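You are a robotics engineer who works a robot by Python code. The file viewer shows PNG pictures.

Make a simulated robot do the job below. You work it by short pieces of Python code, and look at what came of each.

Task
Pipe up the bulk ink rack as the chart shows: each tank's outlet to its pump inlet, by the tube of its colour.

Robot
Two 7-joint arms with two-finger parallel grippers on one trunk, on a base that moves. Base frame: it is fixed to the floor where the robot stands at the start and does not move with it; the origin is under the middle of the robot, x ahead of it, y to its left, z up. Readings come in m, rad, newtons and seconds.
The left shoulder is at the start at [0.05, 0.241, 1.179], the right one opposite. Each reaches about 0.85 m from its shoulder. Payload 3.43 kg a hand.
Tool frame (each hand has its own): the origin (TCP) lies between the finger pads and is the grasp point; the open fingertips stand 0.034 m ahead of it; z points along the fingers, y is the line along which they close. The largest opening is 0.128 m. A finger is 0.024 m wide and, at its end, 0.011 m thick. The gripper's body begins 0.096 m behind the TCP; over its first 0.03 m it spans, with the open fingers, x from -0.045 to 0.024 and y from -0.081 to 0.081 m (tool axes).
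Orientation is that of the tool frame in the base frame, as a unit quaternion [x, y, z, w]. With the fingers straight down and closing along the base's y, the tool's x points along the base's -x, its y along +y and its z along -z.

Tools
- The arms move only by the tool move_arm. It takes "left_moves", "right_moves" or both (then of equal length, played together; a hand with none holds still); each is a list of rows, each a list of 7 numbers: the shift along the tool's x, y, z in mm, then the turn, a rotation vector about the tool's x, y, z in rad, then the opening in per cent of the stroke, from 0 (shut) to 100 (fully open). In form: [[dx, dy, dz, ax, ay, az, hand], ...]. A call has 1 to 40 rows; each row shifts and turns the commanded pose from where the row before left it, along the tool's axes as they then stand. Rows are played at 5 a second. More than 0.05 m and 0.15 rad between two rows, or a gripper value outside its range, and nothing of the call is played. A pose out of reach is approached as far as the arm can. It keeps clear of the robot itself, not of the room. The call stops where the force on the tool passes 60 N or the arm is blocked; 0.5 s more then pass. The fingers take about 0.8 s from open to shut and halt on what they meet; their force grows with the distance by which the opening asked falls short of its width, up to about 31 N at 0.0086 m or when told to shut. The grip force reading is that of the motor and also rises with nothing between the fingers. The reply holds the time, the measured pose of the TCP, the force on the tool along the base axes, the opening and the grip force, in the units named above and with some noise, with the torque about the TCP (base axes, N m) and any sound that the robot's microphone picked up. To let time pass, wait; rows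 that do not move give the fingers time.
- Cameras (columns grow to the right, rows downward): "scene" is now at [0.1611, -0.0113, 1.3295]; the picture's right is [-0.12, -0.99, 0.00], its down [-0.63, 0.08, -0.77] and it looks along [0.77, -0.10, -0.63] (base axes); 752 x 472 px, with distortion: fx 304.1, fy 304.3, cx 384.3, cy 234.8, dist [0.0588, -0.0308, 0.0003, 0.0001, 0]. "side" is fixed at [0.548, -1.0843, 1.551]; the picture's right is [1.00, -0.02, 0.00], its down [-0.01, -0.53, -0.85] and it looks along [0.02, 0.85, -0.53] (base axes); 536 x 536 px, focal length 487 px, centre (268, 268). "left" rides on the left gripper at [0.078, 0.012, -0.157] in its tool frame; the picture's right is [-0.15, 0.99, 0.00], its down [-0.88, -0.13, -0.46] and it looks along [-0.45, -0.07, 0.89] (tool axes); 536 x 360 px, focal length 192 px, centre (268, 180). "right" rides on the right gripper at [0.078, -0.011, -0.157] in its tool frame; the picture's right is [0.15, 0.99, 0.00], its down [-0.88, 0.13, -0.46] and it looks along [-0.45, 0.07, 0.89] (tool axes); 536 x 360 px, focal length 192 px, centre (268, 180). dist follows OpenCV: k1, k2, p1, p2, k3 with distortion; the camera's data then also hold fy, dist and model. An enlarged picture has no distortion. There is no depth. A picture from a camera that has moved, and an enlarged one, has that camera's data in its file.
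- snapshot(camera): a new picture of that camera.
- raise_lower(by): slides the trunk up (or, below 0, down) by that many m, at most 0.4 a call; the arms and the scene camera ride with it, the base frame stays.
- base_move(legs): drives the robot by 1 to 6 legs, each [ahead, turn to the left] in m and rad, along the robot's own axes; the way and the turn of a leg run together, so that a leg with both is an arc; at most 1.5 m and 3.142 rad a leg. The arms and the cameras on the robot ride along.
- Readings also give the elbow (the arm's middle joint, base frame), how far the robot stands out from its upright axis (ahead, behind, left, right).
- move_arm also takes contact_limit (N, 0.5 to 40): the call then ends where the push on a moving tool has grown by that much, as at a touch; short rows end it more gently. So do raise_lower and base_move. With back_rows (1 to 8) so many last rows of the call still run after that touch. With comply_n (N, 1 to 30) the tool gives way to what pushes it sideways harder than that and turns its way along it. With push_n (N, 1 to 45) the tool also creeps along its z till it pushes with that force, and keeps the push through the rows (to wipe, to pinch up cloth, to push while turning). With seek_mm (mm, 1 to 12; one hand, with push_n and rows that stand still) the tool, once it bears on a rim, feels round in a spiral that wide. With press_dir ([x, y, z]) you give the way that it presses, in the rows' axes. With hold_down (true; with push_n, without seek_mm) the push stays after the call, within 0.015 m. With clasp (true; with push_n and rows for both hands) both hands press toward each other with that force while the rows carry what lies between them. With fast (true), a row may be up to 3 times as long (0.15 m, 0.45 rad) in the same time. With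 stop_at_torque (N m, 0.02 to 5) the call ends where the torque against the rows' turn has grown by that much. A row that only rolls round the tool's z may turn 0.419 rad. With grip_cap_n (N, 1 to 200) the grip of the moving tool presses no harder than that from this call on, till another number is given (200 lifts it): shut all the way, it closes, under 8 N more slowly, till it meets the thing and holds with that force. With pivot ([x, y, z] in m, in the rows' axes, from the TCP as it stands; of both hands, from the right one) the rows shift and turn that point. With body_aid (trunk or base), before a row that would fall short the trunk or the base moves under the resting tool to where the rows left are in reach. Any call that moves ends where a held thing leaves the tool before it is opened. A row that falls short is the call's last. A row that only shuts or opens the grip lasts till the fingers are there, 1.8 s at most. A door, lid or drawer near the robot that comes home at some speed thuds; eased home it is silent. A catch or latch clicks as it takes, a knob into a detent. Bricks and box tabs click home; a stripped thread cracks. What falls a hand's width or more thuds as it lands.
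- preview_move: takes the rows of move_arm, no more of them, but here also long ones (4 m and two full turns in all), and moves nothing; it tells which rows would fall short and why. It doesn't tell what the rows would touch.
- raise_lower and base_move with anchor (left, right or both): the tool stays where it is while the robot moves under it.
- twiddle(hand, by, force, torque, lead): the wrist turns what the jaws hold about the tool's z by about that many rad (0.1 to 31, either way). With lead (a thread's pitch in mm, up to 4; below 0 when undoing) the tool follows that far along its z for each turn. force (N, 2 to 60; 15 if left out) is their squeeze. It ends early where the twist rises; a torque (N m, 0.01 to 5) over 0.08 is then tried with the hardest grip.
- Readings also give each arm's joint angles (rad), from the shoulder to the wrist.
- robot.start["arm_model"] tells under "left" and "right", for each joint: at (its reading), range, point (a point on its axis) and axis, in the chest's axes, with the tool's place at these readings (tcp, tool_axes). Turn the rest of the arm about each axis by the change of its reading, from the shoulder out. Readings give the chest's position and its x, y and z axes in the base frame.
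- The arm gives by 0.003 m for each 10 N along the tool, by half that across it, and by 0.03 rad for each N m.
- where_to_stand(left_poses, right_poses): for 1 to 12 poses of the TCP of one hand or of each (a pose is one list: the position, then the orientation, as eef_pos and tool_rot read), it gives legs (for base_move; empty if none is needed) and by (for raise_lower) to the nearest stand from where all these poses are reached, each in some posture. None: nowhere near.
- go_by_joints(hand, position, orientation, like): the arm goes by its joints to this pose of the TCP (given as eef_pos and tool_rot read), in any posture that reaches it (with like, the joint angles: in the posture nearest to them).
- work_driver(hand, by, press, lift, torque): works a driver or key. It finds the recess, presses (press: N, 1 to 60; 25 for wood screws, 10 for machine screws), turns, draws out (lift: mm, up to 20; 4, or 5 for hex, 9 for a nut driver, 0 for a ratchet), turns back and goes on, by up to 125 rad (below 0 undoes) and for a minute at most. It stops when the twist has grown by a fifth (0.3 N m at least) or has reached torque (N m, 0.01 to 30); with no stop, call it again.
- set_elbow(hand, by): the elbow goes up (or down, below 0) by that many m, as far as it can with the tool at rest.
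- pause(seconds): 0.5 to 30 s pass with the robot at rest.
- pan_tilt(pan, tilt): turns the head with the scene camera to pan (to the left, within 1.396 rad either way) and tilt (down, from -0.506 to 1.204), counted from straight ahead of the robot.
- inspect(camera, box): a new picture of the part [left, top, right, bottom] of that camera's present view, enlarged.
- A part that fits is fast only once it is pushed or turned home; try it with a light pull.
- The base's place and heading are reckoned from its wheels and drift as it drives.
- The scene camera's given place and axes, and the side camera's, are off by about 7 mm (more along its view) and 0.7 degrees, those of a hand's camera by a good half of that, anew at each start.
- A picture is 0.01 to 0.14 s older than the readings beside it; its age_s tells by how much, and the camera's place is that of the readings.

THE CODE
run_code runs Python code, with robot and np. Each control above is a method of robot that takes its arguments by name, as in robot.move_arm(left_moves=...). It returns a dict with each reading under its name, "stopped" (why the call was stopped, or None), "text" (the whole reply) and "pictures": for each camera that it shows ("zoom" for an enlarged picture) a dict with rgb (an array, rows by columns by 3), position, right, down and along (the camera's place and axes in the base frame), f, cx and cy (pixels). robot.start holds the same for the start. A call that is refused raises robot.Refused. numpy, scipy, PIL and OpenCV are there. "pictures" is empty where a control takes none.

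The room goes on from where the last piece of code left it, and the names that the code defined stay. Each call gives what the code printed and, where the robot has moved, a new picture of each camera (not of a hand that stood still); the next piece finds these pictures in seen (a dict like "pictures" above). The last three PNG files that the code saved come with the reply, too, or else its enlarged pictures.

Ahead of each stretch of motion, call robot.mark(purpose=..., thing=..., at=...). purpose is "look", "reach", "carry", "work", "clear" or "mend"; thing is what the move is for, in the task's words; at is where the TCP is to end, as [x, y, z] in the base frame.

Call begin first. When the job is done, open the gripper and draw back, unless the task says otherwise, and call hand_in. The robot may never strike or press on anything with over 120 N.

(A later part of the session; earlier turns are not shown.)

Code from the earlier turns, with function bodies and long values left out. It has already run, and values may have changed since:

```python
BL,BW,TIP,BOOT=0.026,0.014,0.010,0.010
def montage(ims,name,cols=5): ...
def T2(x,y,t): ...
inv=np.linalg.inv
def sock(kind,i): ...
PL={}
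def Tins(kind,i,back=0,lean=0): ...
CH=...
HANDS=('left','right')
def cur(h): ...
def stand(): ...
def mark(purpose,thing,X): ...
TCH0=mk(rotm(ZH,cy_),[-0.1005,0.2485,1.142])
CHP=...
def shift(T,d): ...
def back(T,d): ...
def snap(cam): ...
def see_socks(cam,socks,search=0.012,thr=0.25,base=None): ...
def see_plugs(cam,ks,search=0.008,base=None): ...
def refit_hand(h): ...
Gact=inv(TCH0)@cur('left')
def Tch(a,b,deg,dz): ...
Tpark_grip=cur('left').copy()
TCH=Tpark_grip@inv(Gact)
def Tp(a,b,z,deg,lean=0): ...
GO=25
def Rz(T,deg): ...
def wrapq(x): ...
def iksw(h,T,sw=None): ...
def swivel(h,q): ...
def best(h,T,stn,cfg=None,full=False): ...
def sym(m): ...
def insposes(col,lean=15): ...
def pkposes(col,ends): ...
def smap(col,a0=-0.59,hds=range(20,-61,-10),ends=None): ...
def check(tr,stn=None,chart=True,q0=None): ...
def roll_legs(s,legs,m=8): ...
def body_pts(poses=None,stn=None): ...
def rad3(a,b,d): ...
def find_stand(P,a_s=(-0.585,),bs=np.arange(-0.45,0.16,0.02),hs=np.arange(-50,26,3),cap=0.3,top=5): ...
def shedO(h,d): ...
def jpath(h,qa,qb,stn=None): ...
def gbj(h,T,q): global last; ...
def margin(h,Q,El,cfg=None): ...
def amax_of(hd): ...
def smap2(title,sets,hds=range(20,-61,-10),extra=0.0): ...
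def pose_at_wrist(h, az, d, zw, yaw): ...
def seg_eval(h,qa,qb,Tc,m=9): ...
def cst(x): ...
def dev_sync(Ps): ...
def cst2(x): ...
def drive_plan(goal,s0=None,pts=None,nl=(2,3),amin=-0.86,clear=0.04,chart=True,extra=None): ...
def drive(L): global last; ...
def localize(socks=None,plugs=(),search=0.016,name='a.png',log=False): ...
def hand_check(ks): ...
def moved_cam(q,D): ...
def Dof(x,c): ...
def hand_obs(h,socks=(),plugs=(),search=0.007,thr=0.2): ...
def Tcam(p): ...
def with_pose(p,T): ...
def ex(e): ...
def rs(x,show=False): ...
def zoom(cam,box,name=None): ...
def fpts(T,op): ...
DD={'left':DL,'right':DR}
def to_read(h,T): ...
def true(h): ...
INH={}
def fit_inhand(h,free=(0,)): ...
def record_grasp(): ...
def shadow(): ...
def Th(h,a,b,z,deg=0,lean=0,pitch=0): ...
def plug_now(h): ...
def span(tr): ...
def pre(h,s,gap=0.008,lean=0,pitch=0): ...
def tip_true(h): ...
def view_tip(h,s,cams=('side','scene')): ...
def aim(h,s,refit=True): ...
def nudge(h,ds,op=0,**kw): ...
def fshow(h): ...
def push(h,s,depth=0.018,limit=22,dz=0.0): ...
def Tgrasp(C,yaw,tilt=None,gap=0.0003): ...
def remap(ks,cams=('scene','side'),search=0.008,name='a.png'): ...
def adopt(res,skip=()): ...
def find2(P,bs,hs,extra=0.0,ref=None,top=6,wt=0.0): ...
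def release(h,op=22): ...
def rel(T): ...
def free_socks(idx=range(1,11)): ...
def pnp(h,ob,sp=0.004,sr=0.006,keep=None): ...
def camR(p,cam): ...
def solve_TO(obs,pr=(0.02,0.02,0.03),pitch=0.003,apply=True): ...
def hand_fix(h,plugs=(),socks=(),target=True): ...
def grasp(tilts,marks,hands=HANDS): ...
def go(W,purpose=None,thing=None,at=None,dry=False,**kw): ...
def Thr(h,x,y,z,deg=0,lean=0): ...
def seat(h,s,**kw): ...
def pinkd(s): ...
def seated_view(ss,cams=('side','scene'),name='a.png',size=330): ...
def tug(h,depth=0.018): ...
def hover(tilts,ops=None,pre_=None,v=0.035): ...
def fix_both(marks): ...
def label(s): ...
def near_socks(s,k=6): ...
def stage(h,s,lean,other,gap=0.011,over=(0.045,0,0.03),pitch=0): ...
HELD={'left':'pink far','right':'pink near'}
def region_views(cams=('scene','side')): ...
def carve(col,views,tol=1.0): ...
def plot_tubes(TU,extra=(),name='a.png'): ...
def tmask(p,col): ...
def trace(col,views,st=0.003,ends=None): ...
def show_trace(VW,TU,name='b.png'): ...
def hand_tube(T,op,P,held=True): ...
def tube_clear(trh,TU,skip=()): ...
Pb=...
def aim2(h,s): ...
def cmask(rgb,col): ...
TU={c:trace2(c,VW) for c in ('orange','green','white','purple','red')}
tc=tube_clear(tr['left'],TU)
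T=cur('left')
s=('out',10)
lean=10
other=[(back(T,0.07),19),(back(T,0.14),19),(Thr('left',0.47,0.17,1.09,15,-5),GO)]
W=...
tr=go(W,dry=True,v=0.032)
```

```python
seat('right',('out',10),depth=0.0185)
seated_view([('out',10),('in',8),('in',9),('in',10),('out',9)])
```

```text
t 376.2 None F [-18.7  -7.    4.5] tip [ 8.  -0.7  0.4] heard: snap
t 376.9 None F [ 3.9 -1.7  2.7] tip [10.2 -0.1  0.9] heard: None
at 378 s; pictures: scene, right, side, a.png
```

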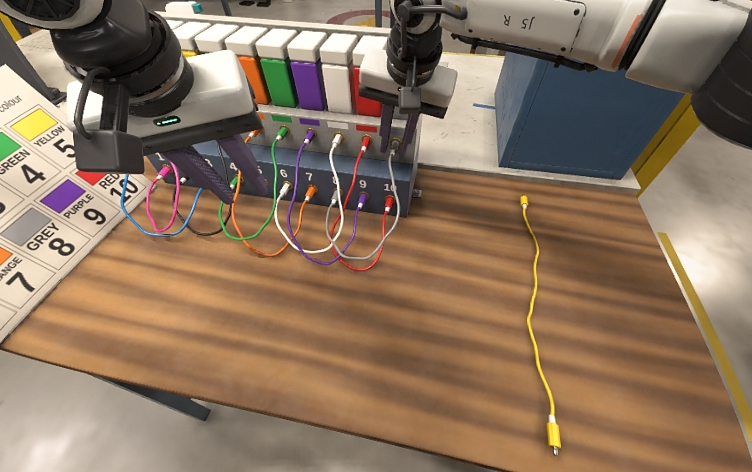

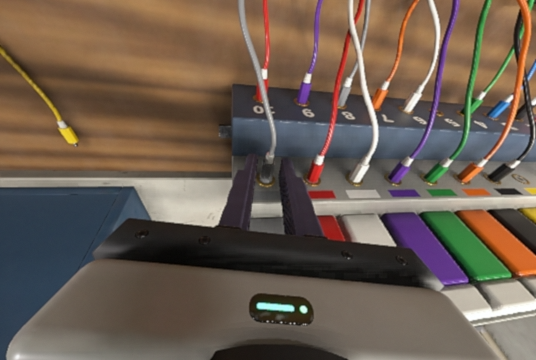

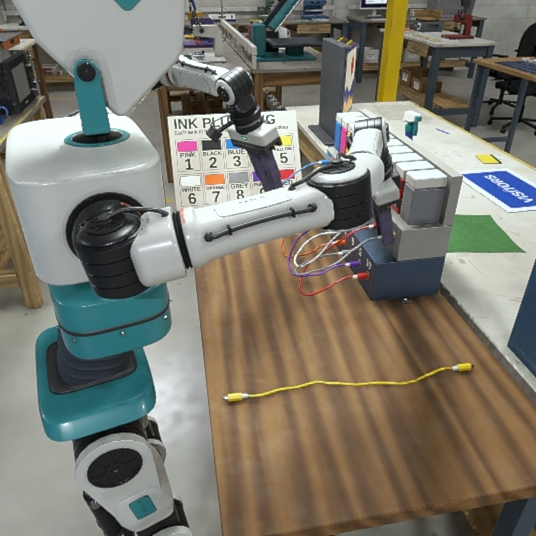

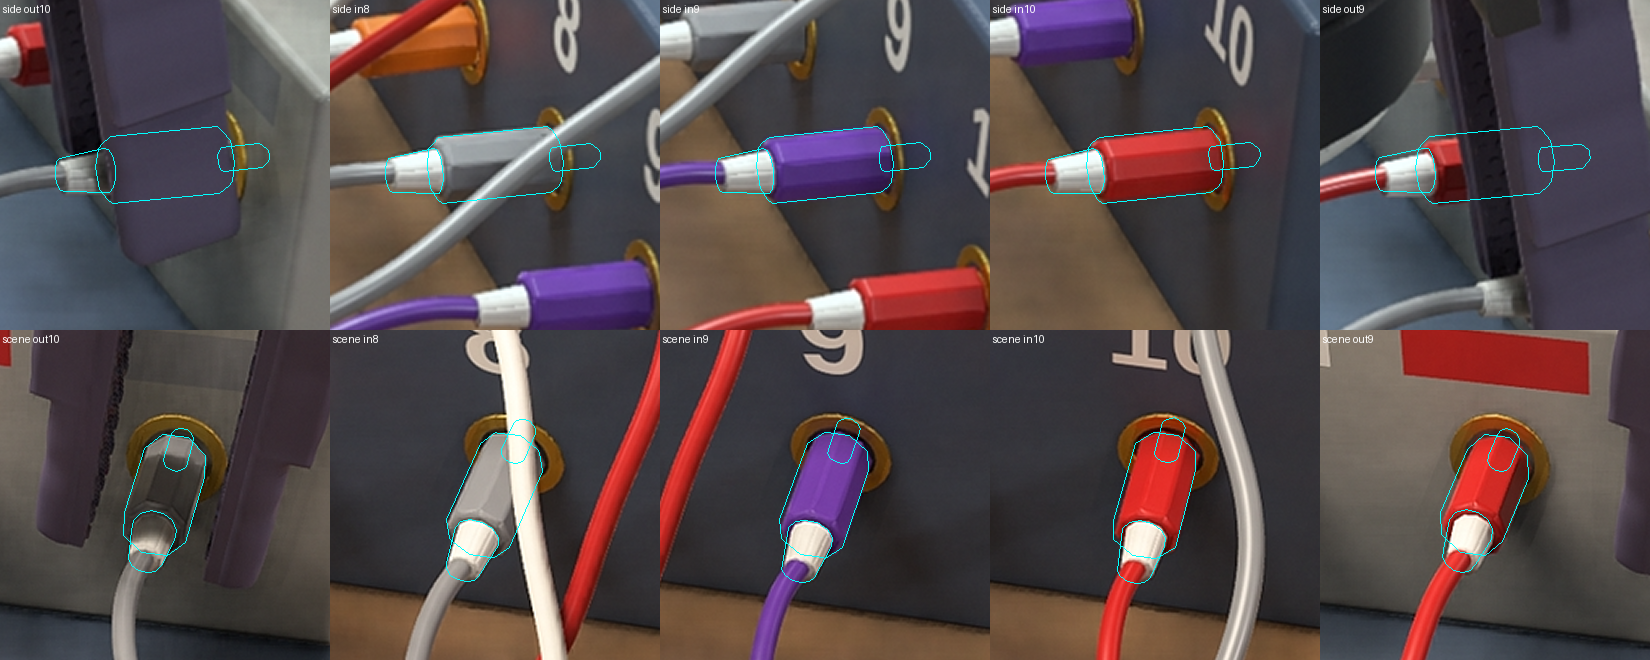

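```python
release.__defaults__=(20,)
T=cur('right')
W={'right':[(back(T,0.06),19),(Thr('right',0.49,-0.11,1.10,-30,5),GO),(Thr('right',0.42,-0.17,1.08,-65,0),GO)]}
go(W,'clear','grey tube plug')
GL=Tgrasp(*PL['yellow far'],tilt=np.radians(20))
st=rad3(-0.627,-0.315,-31); L=drive_plan(st)
mark('reach','yellow tube',GL[:3,3])
drive(L)
ob=localize([],list(PL.keys()),search=0.025)
```

```text
right 13 rows; margin 0.29 at 10, end 0.31; jump 0.18 q [ 2.08  0.51 -1.81  1.94 -1.34  1.69 -0.67] sw 110 {'base': (0.048, 0, 174), 'upper': (0.01, 0, 166), 'tanks': (0.021, 0, 166)}
preview 13 rows: every row is in reach
t 380.8 stopped: None stand [-0.6066 -0.2833 13.8647] chest z 1.2316
  left [-0.2045 -0.0088  1.1185] F [-0.5267 -0.112   0.1   ] M [ 0.0065 -0.0214  0.03  ] open 0.0321 grip 0.0 q [ 2.08  0.79 -1.78  2.07  1.61 -1.44  1.55] elbow [-0.463  0.214  1.341]
  right [-0.1669 -0.3389  1.1096] F [0.8224 0.0609 0.    ] M [ 0.018  -0.0133  0.    ] open 0.0317 grip 0.0 q [ 2.03  0.53 -1.75  1.94 -1.37  1.73 -0.66] elbow [-0.219 -0.584  1.35 ]
legs [[-0.097, -0.379], [0.081, -0.404]] cost 2.9 clear 0.205 a -0.7 -0.607 b -0.32 -0.28 hd [-31.  14.]
t 383.9 stopped: None stand [ -0.6248  -0.3135 -30.8835] chest z 1.2326
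  left [-0.1481 -0.4003  1.1193] F [ 0.7068 -0.0206 -0.1   ] M [0.0561 0.0309 0.01  ] open 0.0321 grip 0.1 
  right [-0.3519 -0.6613  1.1078] F [ 0.2956 -0.0511  0.    ] M [ 0.0214  0.0065 -0.01  ] open 0.0317 grip 0.0 
rack shift mm [ 1.6 -4.2] deg -0.31 pitch 0.0030 n 2 max res 0.1 dropped []
stand [ -0.6248  -0.3127 -30.5725]
at 384 s; pictures: scene, right, left, side, a.png
```

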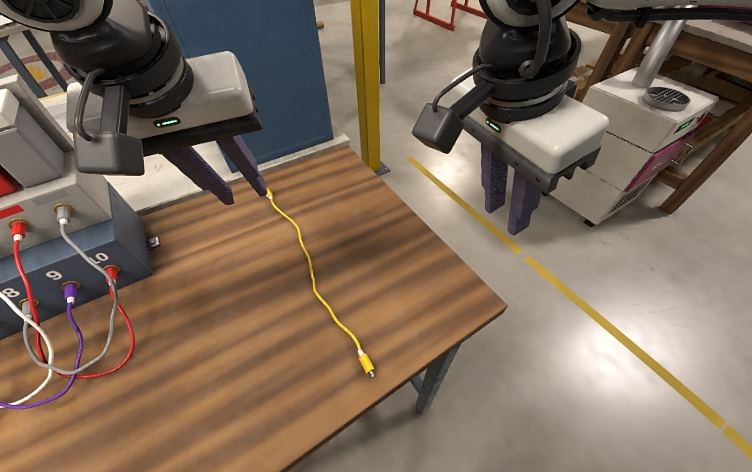

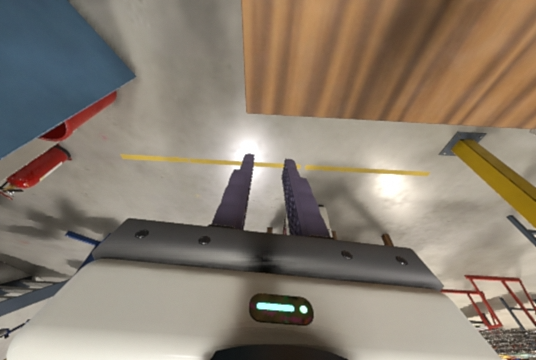

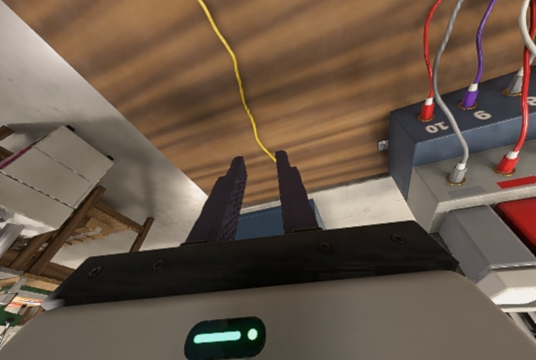

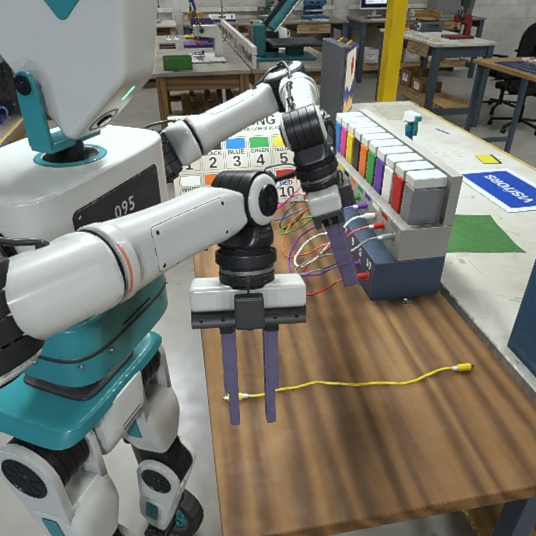

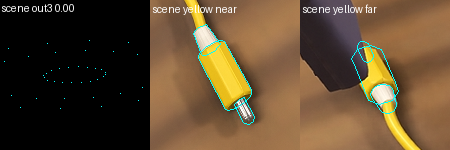

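```python
HELD.update(left='yellow far',right='yellow near'); TI={'left':20,'right':18}
MK={'left':([],[]),'right':([],[])}
DD['left']=np.eye(4);DD['right']=np.eye(4)
pre_={'left':Tp(-0.015,-0.435,1.04,-7),'right':Tp(-0.36,-0.60,1.04,-128)}
hover(TI,pre_=pre_)
t={h:hand_fix(h,[],[]) for h in HANDS}; montage([t['left'][0],t['right'][0]],'a.png')
```

```text
left 15 rows; margin 0.33 at 15, end 0.33; jump 0.13 q [ 1.53  0.37 -1.77  0.92  1.35 -1.22  1.15] sw 100 {}
right 15 rows; margin 0.29 at 4, end 0.29; jump 0.15 q [ 1.59  0.02 -1.8   1.6  -1.29  1.5   1.03] sw 100 {}
arm-arm 0.069 at 6
preview 15 rows: every row is in reach
t 387.5 stopped: None stand [ -0.6246  -0.3127 -30.5725] chest z 1.2326
  left [ 0.0822 -0.4549  0.9424] F [ 0.2135 -0.5426 -0.5   ] M [ 0.0099 -0.0016  0.02  ] open 0.0321 grip 0.1 q [ 1.6   0.35 -1.91  0.92  1.47 -1.17  1.15] elbow [-0.158 -0.208  1.234]
  right [-0.338  -0.4489  0.9433] F [-0.4437  0.3783  0.    ] M [ 0.0049 -0.0312  0.    ] open 0.0317 grip 0.0 q [ 1.75 -0.03 -1.96  1.6  -1.11  1.35  0.96] elbow [-0.428 -0.679  1.282]
left true minus read: mm [0. 0. 0.] +- [4. 4. 4.] mrad [0. 0. 0.] used [] max res 0.0 dropped []
   yellow far seen minus map mm [-0.3  3.2  0. ] deg -0.3
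right true minus read: mm [0. 0. 0.] +- [4. 4. 4.] mrad [0. 0. 0.] used [] max res 0.0 dropped []
   yellow near seen minus map mm [-3.5  2.2  0. ] deg -0.7
at 387 s; pictures: scene, right, left, side, a.png
```

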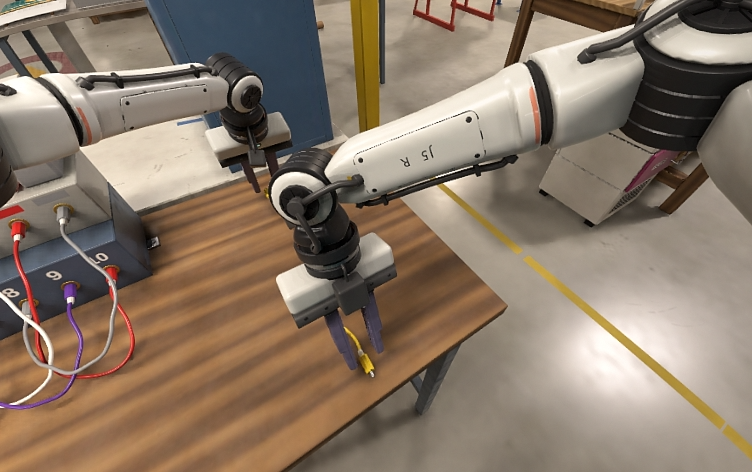

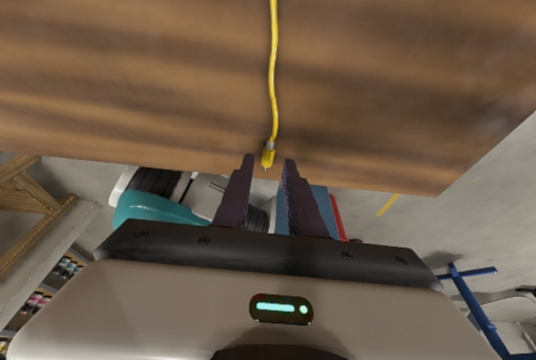

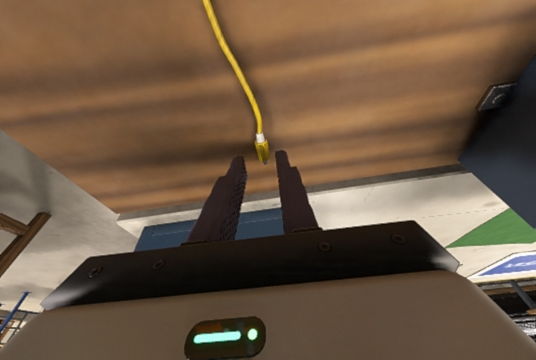

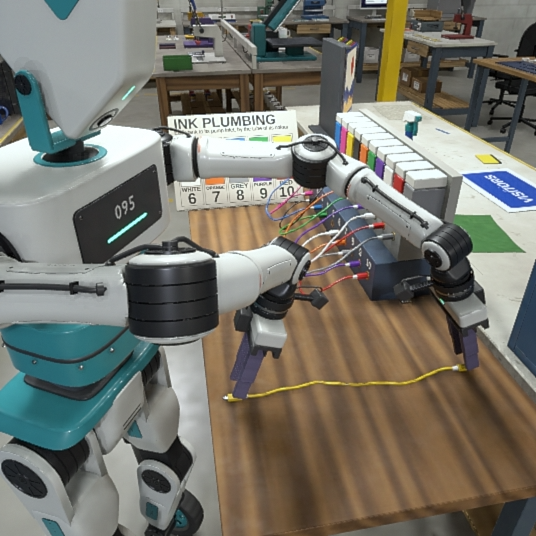

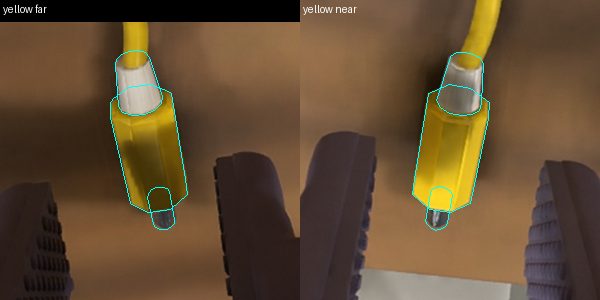

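```python
grasp(TI,MK)
R=find2([('left',Tins('out',3,0,np.radians(-4))),('right',Tins('in',5,0,np.radians(19)))],np.arange(-0.12,0.07,0.03),[0,5,10,15,20],top=24)
```

```text
plug seen minus map [-0.9 -0.8  0. ]
   left wanted minus true mm [ 1.3 -0.1 -1.4]
   plug seen minus map [ 0.9 -1.5  0. ]
   right wanted minus true mm [ 1.4  0.3 -0.4]
left in hand: along 2.2 side 0.0 up 0.0 mm, yaw 0.0 pitch 0.0 deg C [-4.5  0.  33.4]
   left opening 0.0123 grip 30.9 F [0.5, 0.8, 1.7] INH [-3.9  0.  31.8] front margin mm 4.6
right in hand: along 0.4 side 0.0 up 0.0 mm, yaw 0.0 pitch 0.0 deg C [-3.5  0.  33.6]
   right opening 0.0125 grip 30.8 F [0.7, 0.1, -0.2] INH [-3.4  0.  33.3] front margin mm 4.6
[(0.64, -0.57, 0.06, 5), (0.58, -0.57, 0.03, 5), (0.54, -0.57, 0.06, 0), (0.51, -0.583, 0.0, 10), (0.51, -0.583, -0.03, 10), (0.5, -0.583, 0.03, 10), (0.49, -0.57, 0.0, 5), (0.49, -0.583, 0.06, 10), (0.45, -0.57, 0.03, 0), (0.41, -0.583, -0.06, 10), (0.39, -0.57, -0.03, 5), (0.36, -0.57, 0.0, 0), (0.34, -0.594, 0.03, 15), (0.34, -0.594, 0.0, 15), (0.34, -0.594, -0.03, 15), (0.33, -0.594, -0.06, 15), (0.32, -0.594, 0.06, 15), (0.31, -0.583, -0.09, 10), (0.3, -0.594, -0.09, 15), (0.29, -0.57, -0.06, 5), (0.27, -0.594, -0.12, 15), (0.26, -0.57, -0.03, 0), (0.2, -0.583, -0.12, 10), (0.19, -0.57, -0.09, 5)]
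at 390 s; pictures: scene, right, left, side, a.png
```

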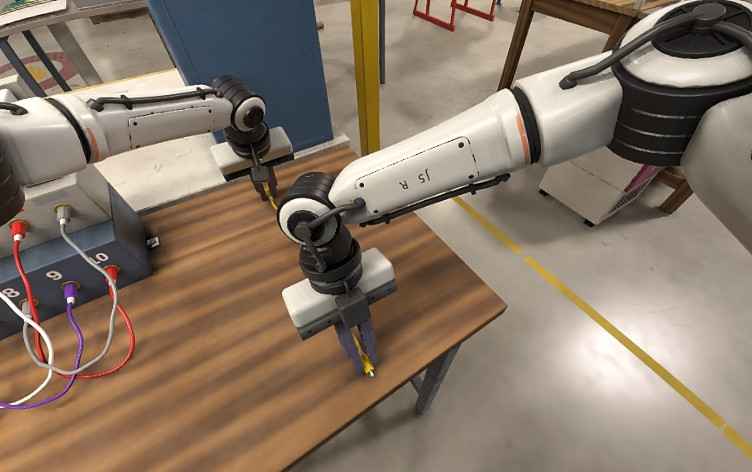

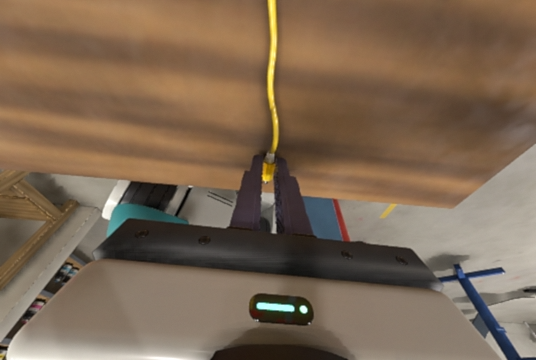

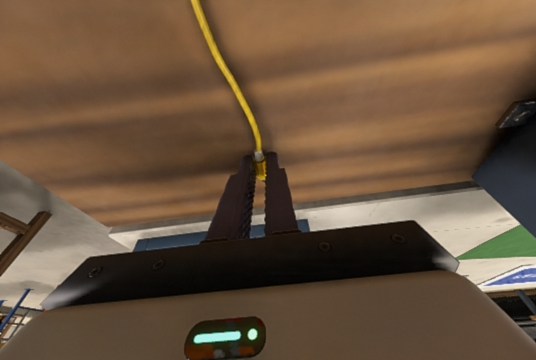

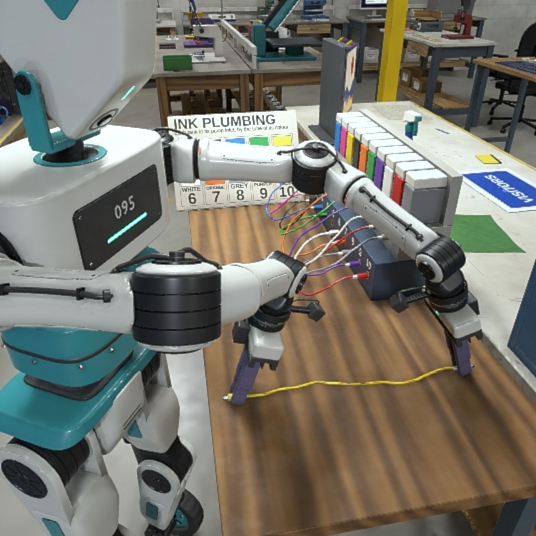

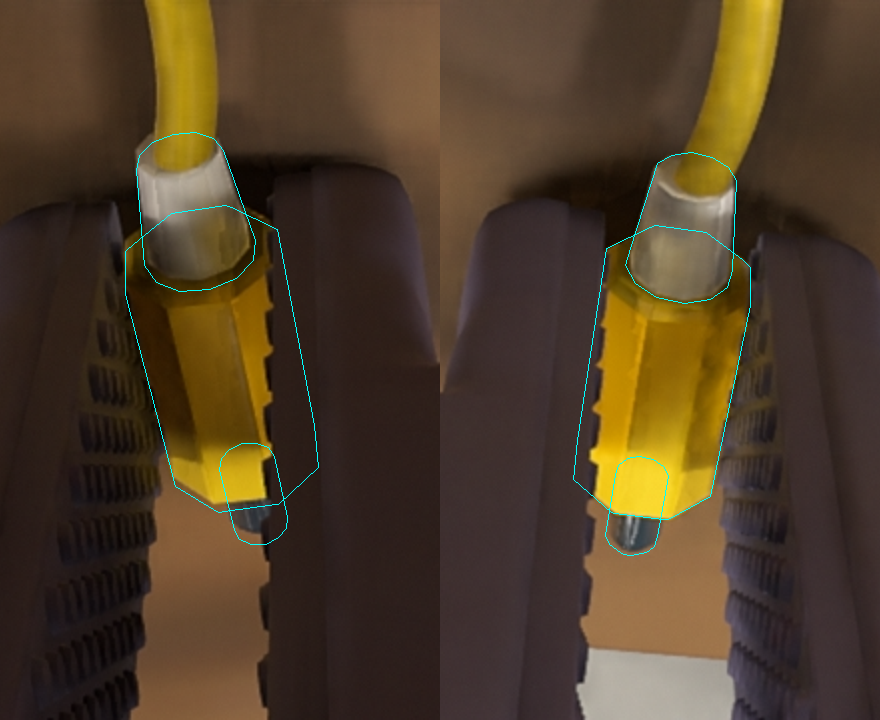

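```python
for k in ('yellow far','yellow near'): PL.pop(k)
INH['left']=(np.array([-0.0031,0,0.0324]),INH['left'][1]); INH['right']=(np.array([-0.0032,0,0.0328]),INH['right'][1])
print('TCH0',TCH0.round(4),'\nTCH',TCH.round(4),'\nGact',Gact.round(4),'\nTpark',Tpark_grip.round(4)); print(CHP.min(0),CHP.max(0),len(CHP)); print(np.unique(CHP[:,[0,2]].round(3),axis=0))
wp=[(-0.228,0.53,90,0.0),(-0.24,0.495,75,0.03),(-0.225,0.40,40,0.03),(-0.225,0.31,10,0.02),(-0.215,0.265,0,0.005),(-0.135,0.265,-1.6,0.0)]
for g in [(-0.593,0.049,-9),(-0.575,0.05,-4),(-0.572,0.06,0),(-0.575,0.05,4),(-0.585,0.0,10)]:
    st=rad3(*g); print(g,[float(round(best('left',Tch(*w)@Gact,st),2)) for w in wp],[float(round(best(h,T,st),2)) for h,T in [('left',Tins('out',3,0,np.radians(-4))),('right',Tins('in',5,0,np.radians(19)))]])
```

```text
TCH0 [[ 0.9996  0.0279  0.     -0.1005]
 [-0.0279  0.9996  0.      0.2485]
 [ 0.      0.      1.      1.142 ]
 [ 0.      0.      0.      1.    ]] 
TCH [[ 0.0037 -1.      0.0025 -0.2265]
 [ 1.      0.0037 -0.0013  0.5301]
 [ 0.0013  0.0025  1.      1.1413]
 [ 0.      0.      0.      1.    ]] 
Gact [[-0.2902  0.8659 -0.4074 -0.0035]
 [ 0.8163  0.0018 -0.5777 -0.001 ]
 [-0.4995 -0.5002 -0.7073 -0.0072]
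 [ 0.      0.      0.      1.    ]] 
Tpark [[-0.8186  0.0001  0.5744 -0.2255]
 [-0.2866  0.8666 -0.4086  0.5266]
 [-0.4978 -0.4991 -0.7093  1.1341]
 [ 0.      0.      0.      1.    ]]
[-0.15 -0.21 -0.26] [0.04 0.21 0.  ] 448
[[-0.15  -0.26 ]
 [-0.148 -0.257]
 [-0.139 -0.24 ]
 [-0.129 -0.223]
 [-0.123 -0.26 ]
 [-0.119 -0.206]
 [-0.109 -0.189]
 [-0.099 -0.171]
 [-0.096 -0.26 ]
 [-0.089 -0.154]
 [-0.079 -0.137]
 [-0.069 -0.26 ]
 [-0.069 -0.12 ]
 [-0.059 -0.103]
 [-0.049 -0.086]
 [-0.041 -0.26 ]
 [-0.04  -0.069]
 [-0.03  -0.051]
 [-0.02  -0.034]
 [-0.014 -0.26 ]
 [-0.01  -0.017]
 [ 0.     0.   ]
 [ 0.013 -0.26 ]
 [ 0.04  -0.26 ]]
(-0.593, 0.049, -9) [0.4, 0.42, 0.39, 0.27, 0.35, 0.28] [0.72, 0.24]
(-0.575, 0.05, -4) [0.42, 0.5, 0.41, 0.33, 0.35, 0.28] [0.72, 0.4]
(-0.572, 0.06, 0) [0.51, 0.56, 0.44, 0.35, 0.36, 0.29] [0.71, 0.54]
(-0.575, 0.05, 4) [0.57, 0.59, 0.42, 0.33, 0.34, 0.26] [0.64, 0.61]
(-0.585, 0.0, 10) [0.71, 0.57, 0.36, 0.25, 0.27, 0.14] [0.5, 0.6]
at 390 s; pictures: none, as the robot has not moved
```

```python
W={'left':[(shift(cur('left'),[-0.012,0,0.05]),0),(Th('left',0.04,-0.455,1.01,-6),0),(Th('left',-0.04,-0.445,1.06,-16),0),(Thr('left',0.46,0.14,1.09,2,-6),0)],
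   'right':[(shift(cur('right'),[0.004,-0.008,0.05]),0),(Th('right',-0.335,-0.545,1.0,-135),0),(Th('right',-0.305,-0.63,1.05,-88),0),(Thr('right',0.45,-0.09,1.09,-4,10),0)]}
go(W,'carry','yellow tube')
for g in [(-0.574,0.05,2),(-0.578,0.03,5),(-0.587,0.0,10)]: L=drive_plan(rad3(*g))
```

```text
left 24 rows; margin 0.33 at 0, end 0.40; jump 0.09 q [ 2.12  0.77 -1.82  2.1   1.66 -1.32  1.37] sw 105 {}
right 24 rows; margin 0.29 at 9, end 0.44; jump 0.15 q [ 2.15  0.64 -1.85  2.06 -1.41  1.23 -1.66] sw 110 {}
arm-arm 0.064 at 12
boot to boot max 0.402 at 0, end 0.228
preview 24 rows: every row is in reach
t 395.7 stopped: None stand [ -0.6246  -0.3127 -30.5725] chest z 1.2326
  left [-0.1678 -0.4185  1.1208] F [-0.5918  0.0989  0.4   ] M [0.   0.   0.01] open 0.0123 grip 31.9 q [ 2.05  0.77 -1.74  2.08  1.64 -1.38  1.37] elbow [-0.174 -0.063  1.342]
  right [-0.295  -0.6164  1.1193] F [-0.0989 -0.5918  0.2   ] M [ 0.0066 -0.0214  0.    ] open 0.0125 grip 31.2 q [ 1.96  0.67 -1.63  2.06 -1.51  1.39 -1.63] elbow [-0.59  -0.818  1.327]
legs [[-0.207, -0.984], [-0.345, 0.697], [0.319, 0.855]] cost 8.0 clear 0.124 a -0.86 -0.574 b -0.31 0.17 hd [-87.   2.]
legs [[-0.196, -0.941], [-0.323, 0.678], [0.311, 0.883]] cost 7.8 clear 0.124 a -0.86 -0.578 b -0.31 0.13 hd [-84.   5.]
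legs [[-0.184, -0.866], [-0.285, 0.659], [0.295, 0.915]] cost 7.5 clear 0.127 a -0.86 -0.587 b -0.31 0.08 hd [-80.  10.]
at 396 s; pictures: scene, right, left, side
```

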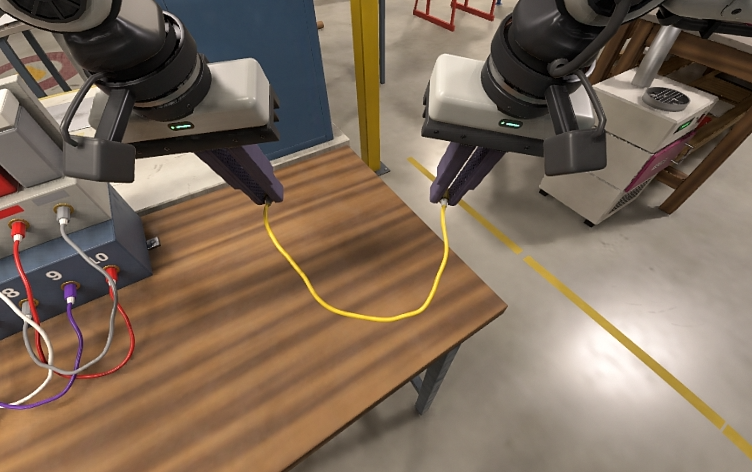

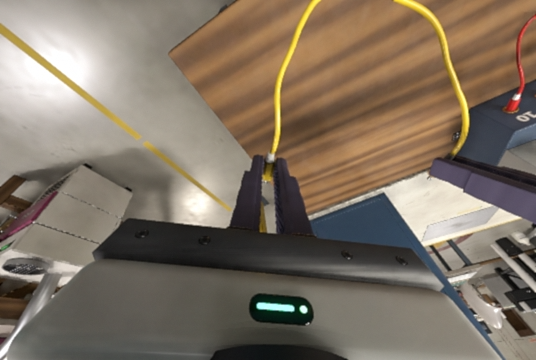

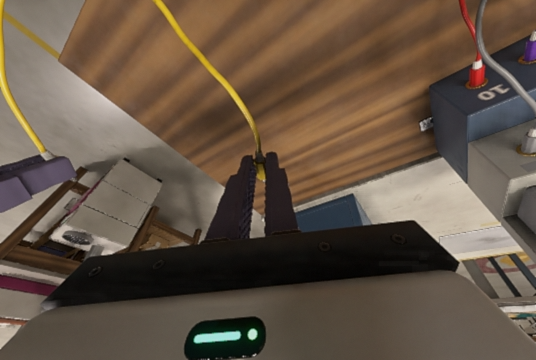

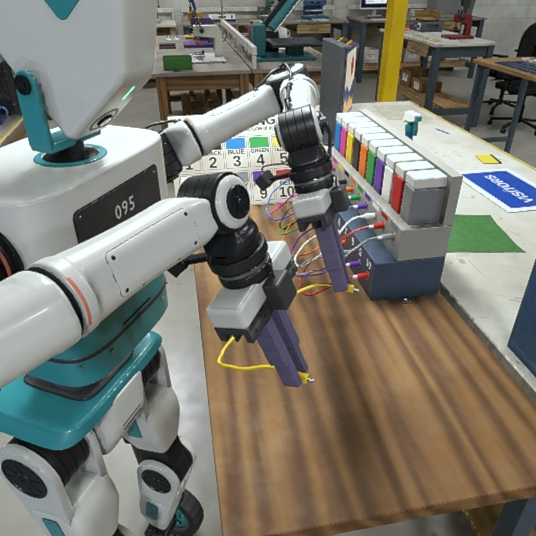

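```python
g=rad3(-0.577,0.045,2); L=drive_plan(g)
mark('carry','yellow tube',(T2(*g)@inv(T2(*stand()))@cur('left'))[:3,3])
drive(L)
```

```text
legs [[-0.204, -0.974], [-0.341, 0.69], [0.316, 0.853]] cost 7.9 clear 0.124 a -0.86 -0.577 b -0.31 0.16 hd [-86.   2.]
t 403.0 stopped: None stand [-0.5826  0.0418  0.1382] chest z 1.2326
  left [-0.1357  0.1875  1.1195] F [0.0003 0.6083 0.6   ] M [0.   0.   0.02] open 0.0123 grip 31.4 
  right [-0.1436 -0.0482  1.1188] F [-0.4929  0.6907 -0.1   ] M [0.0247 0.0263 0.02  ] open 0.0125 grip 31.2
at 403 s; pictures: scene, right, left, side
```

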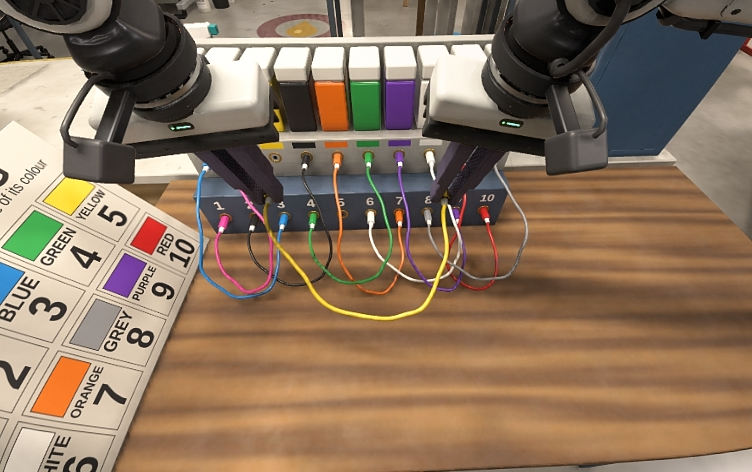

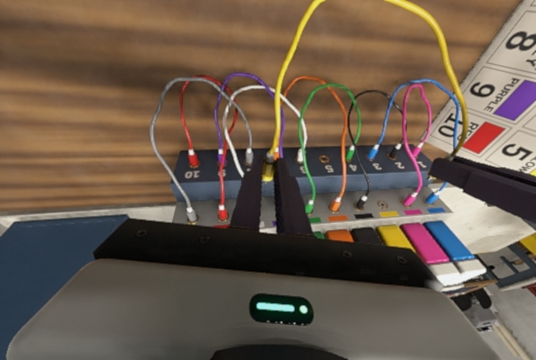

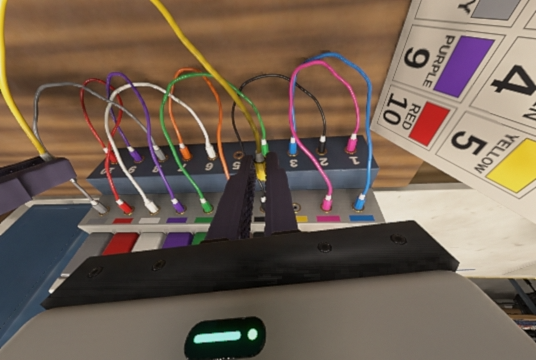

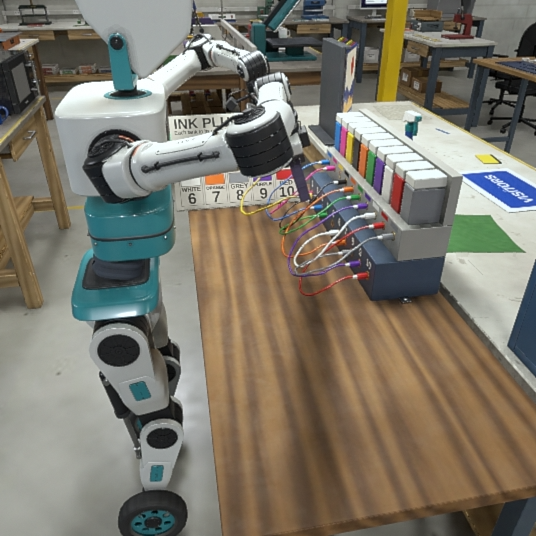

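```python
for c,(o,i) in CH.items():
    if c!='yellow':
        PL[c+' out']=(sock('out',o)-[BL/2,0,0],0.0); PL[c+' in']=(sock('in',i)-[BL/2,0,0],0.0)
LM=['pink in','green in','orange in','red in','green out','purple out','orange out','blue in']
ob=localize([('in',5),('out',3)],LM,search=0.02,name=None)
ob=localize([('in',5),('out',3)],LM,search=0.004,name='c.png')
ob,_=hand_obs('left',[('in',5)],['pink in','pink out','blue out','green out','purple out','blue in','orange in']); DD['left']=pnp('left',ob)
ob,_=hand_obs('right',[('in',5),('out',3)],['pink out','blue in','red in','red out','orange out','purple in']); DD['right']=pnp('right',ob)
VW=region_views(('scene','side','right','left')); TU={c:trace2(c,VW) for c in ('pink','black','orange','green','white','purple')}
show_trace(VW,TU); plot_tubes(TU)
print(plug_now('left').round(3),plug_now('right').round(3))
s=('in',5)
for lean in (-20,10,14,17,20,23):
    print(lean,[tube_clear([(pre('right',s,g,lean),o)],TU) for g,o in((0.011,0),(-0.01,0),(-0.01,19))],round(best('right',pre('right',s,-0.01,lean),stand()),2))
```

```text
rack shift mm [-6.  -0.4] deg 0.27 pitch 0.0003 n 10 max res 0.8 dropped []
stand [-0.5764  0.045  -0.1323]
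rack shift mm [-0.1 -0. ] deg -0.01 pitch 0.0002 n 10 max res 0.8 dropped []
stand [-0.5764  0.0448 -0.1191]
left true minus read: mm [ 0.7 -0.6 -1.6] +- [0.7 1.  0.7] mrad [-0. -1.  2.] used ['in5', 'pink in', 'pink out', 'blue out', 'green out', 'purple out', 'blue in', 'orange in'] max res 1.3 dropped []
right true minus read: mm [ 0.3 -0.9 -0.4] +- [0.9 0.8 0.8] mrad [-2. -0. -1.] used ['in5', 'out3', 'pink out', 'blue in', 'red in', 'red out', 'orange out', 'purple in'] max res 1.2 dropped []
pink length 0.414 a min -0.153 z min 0.902
black length 0.249 a min -0.061 z min 0.925
orange length 0.409 a min -0.156 z min 0.888
green length 0.429 a min -0.161 z min 0.899
white length 0.405 a min -0.144 z min 0.905
purple length 0.409 a min -0.165 z min 0.899
[-0.115  0.186  1.09 ] [-0.124 -0.043  1.089]
-20 [{'pink': (24, 0), 'black': (-14, 0), 'orange': (1, 0)}, {'pink': (19, 0), 'black': (-8, 0), 'orange': (1, 0), 'green': (30, 0)}, {'pink': (19, 0), 'black': (-12, 0), 'orange': (-4, 0), 'green': (24, 0)}] -0.13
10 [{'black': (17, 0), 'orange': (-15, 0), 'green': (30, 0), 'purple': (29, 0)}, {'black': (19, 0), 'orange': (-16, 0), 'green': (20, 0), 'purple': (22, 0)}, {'black': (14, 0), 'orange': (-16, 0), 'green': (15, 0), 'white': (29, 0), 'purple': (22, 0)}] 0.37
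14 [{'black': (21, 0), 'orange': (-13, 0), 'green': (24, 0), 'purple': (22, 0)}, {'black': (23, 0), 'orange': (-11, 0), 'green': (13, 0), 'purple': (14, 0)}, {'black': (18, 0), 'orange': (-16, 0), 'green': (9, 0), 'white': (28, 0), 'purple': (14, 0)}] 0.42
17 [{'black': (23, 0), 'orange': (-10, 0), 'green': (20, 0), 'purple': (17, 0)}, {'black': (26, 0), 'orange': (-8, 0), 'green': (9, 0), 'purple': (10, 0)}, {'black': (21, 0), 'orange': (-13, 0), 'green': (4, 0), 'white': (27, 0), 'purple': (10, 0)}] 0.46
20 [{'black': (25, 0), 'orange': (-8, 0), 'green': (16, 0), 'purple': (12, 0)}, {'black': (28, 0), 'orange': (-5, 0), 'green': (5, 0), 'purple': (6, 0)}, {'black': (23, 0), 'orange': (-9, 0), 'green': (0, 0), 'white': (26, 0), 'purple': (6, 0)}] 0.5
23 [{'black': (28, 0), 'orange': (-4, 0), 'green': (12, 0), 'purple': (9, 0)}, {'orange': (-1, 0), 'green': (0, 0), 'white': (30, 0), 'purple': (2, 0)}, {'black': (26, 0), 'orange': (-5, 0), 'green': (-3, 0), 'white': (24, 0), 'purple': (2, 0)}] 0.54
at 403 s; pictures: c.png, b.png, a.png
```

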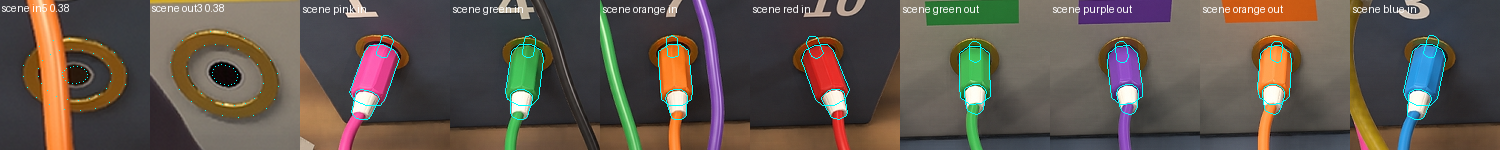

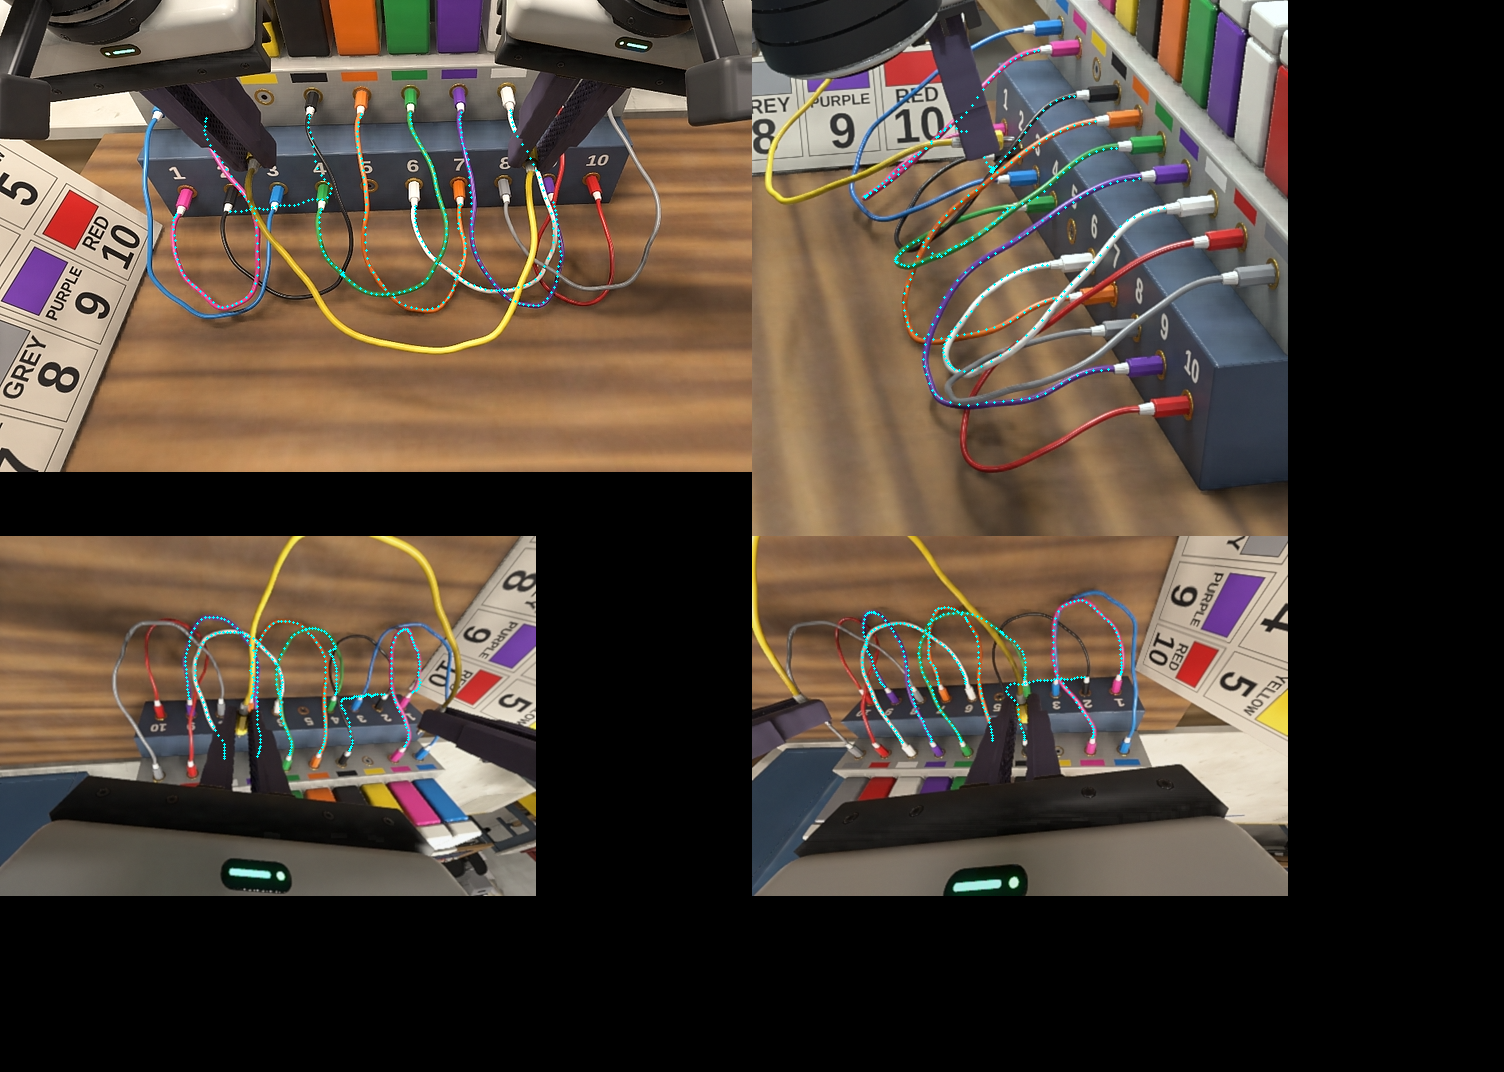

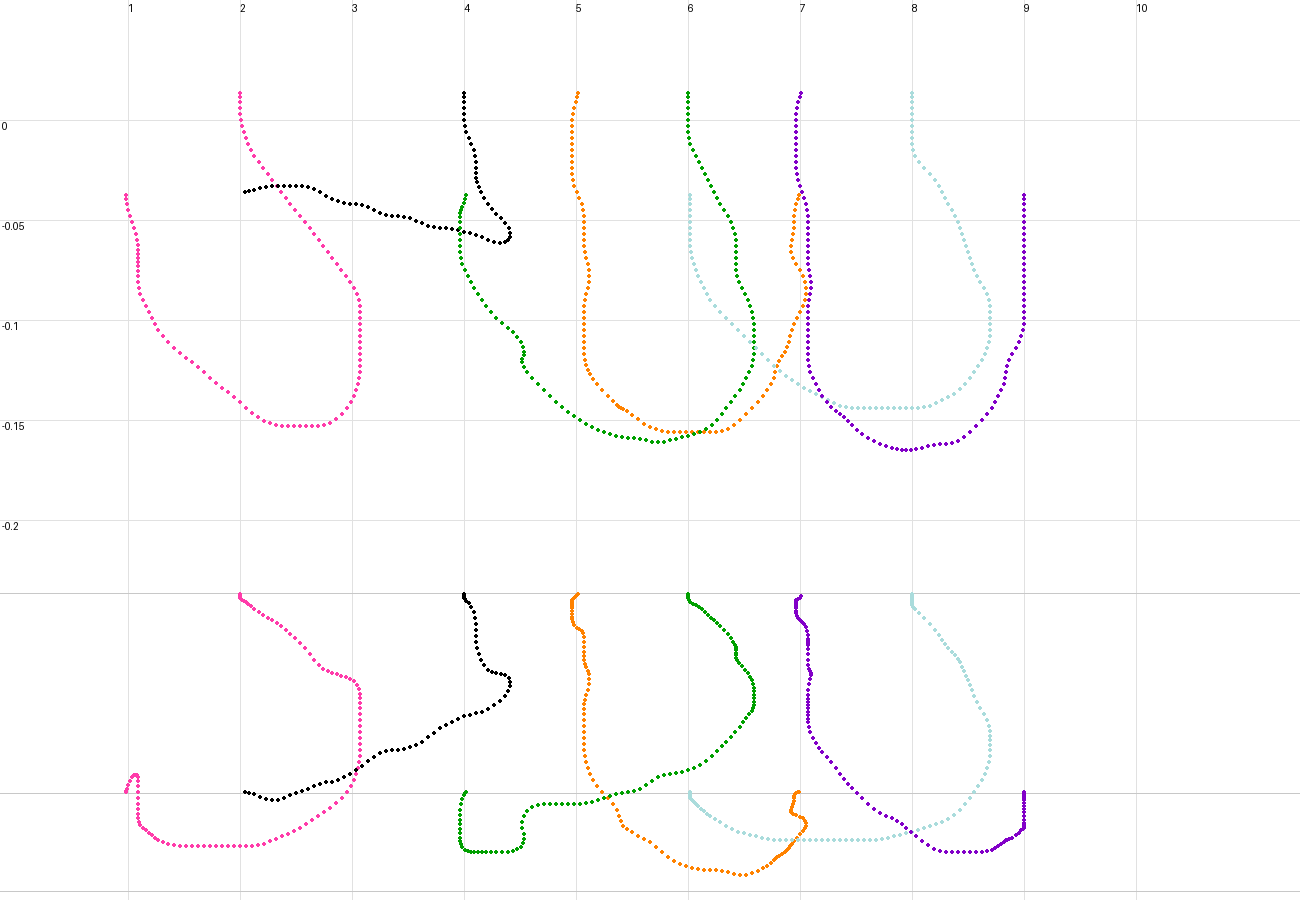

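```python
def aim2(h,s,plugs=()):
    base=snap(h); ob,tl=see_socks(h,near_socks(s),0.005,0.3,base); o2,t2=see_socks(h,[s],0.004,0.08,base)
    pl,t3=see_plugs(h,plugs,0.004,base); ob+=[(h,p,PL[k][0],uv,k) for k,(C,y,p,uv) in pl.items()]
    DD[h]=pnp(h,ob+o2,sp=0.002,sr=0.003,keep=f'{s[0]}{s[1]}')
    e=tip_true(h)-sock(*s); print(h,'tip minus socket mm',(e*1e3).round(1))
    montage(view_tip(h,s)+[t.resize((440,440)) for t in t2],'a.png',4); return e
TU['black']=Pb
s=('out',3); lean=-5
W={'left':[(shift(pre('left',s,0.06,lean),[0,-0.008,0.028]),0),(pre('left',s,0.011,lean),0)],'right':[(Th('right',-0.115,-0.015,1.082,-1,13),0),(Th('right',-0.11,0.015,1.075,0,16),0)]}
tr=go(W,dry=True,v=0.032); print(tube_clear(tr['left'],TU),tube_clear(tr['right'],TU))
go(W,'carry','yellow tube plug to its tank outlet',v=0.032); aim2('left',s,['pink out','blue out','orange out','green out'])
```

```text
left 7 rows; margin 0.41 at 0, end 0.77; jump 0.10 q [ 1.83  0.69 -1.79  1.62  1.53 -1.23  0.97] sw 100 {'upper': (0.03, 7, 154), 'tanks': (0.041, 7, 154)}
right 7 rows; margin 0.45 at 0, end 0.53; jump 0.03 q [ 1.9   0.57 -1.65  1.97 -1.55  1.23 -1.67] sw 100 {}
arm-arm 0.126 at 0
boot to boot max 0.249 at 7, end 0.249
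preview 7 rows: every row is in reach
{} {}
left 7 rows; margin 0.41 at 0, end 0.77; jump 0.10 q [ 1.83  0.69 -1.79  1.62  1.53 -1.23  0.97] sw 100 {'upper': (0.03, 7, 154), 'tanks': (0.041, 7, 154)}
right 7 rows; margin 0.45 at 0, end 0.53; jump 0.03 q [ 1.9   0.57 -1.65  1.97 -1.55  1.23 -1.67] sw 100 {}
arm-arm 0.126 at 0
boot to boot max 0.249 at 7, end 0.249
preview 7 rows: every row is in reach
t 404.9 stopped: None stand [-0.5761  0.0448 -0.1191] chest z 1.2326
  left [0.0015 0.2284 1.0578] F [ 0.5575 -0.2987 -0.2   ] M [-0.0014  0.051   0.01  ] open 0.0123 grip 30.8 q [ 1.84  0.7  -1.8   1.62  1.54 -1.23  0.96] elbow [-0.28   0.47   1.295]
  right [-0.1222  0.0067  1.1078] F [-0.6252 -0.0956 -0.2   ] M [-0.0017 -0.0099 -0.01  ] open 0.0125 grip 31.1 q [ 1.87  0.58 -1.61  1.97 -1.56  1.27 -1.67] elbow [-0.267 -0.346  1.312]
left true minus read: mm [ 2.3 -0.2  0.2] +- [0.4 0.2 0.4] mrad [-0. -1.  1.] used ['pink out', 'blue out', 'orange out', 'green out', 'out3'] max res 1.7 dropped []
left tip minus socket mm [-9.4  1.6  0.3]
at 405 s; pictures: scene, right, left, side, a.png
```

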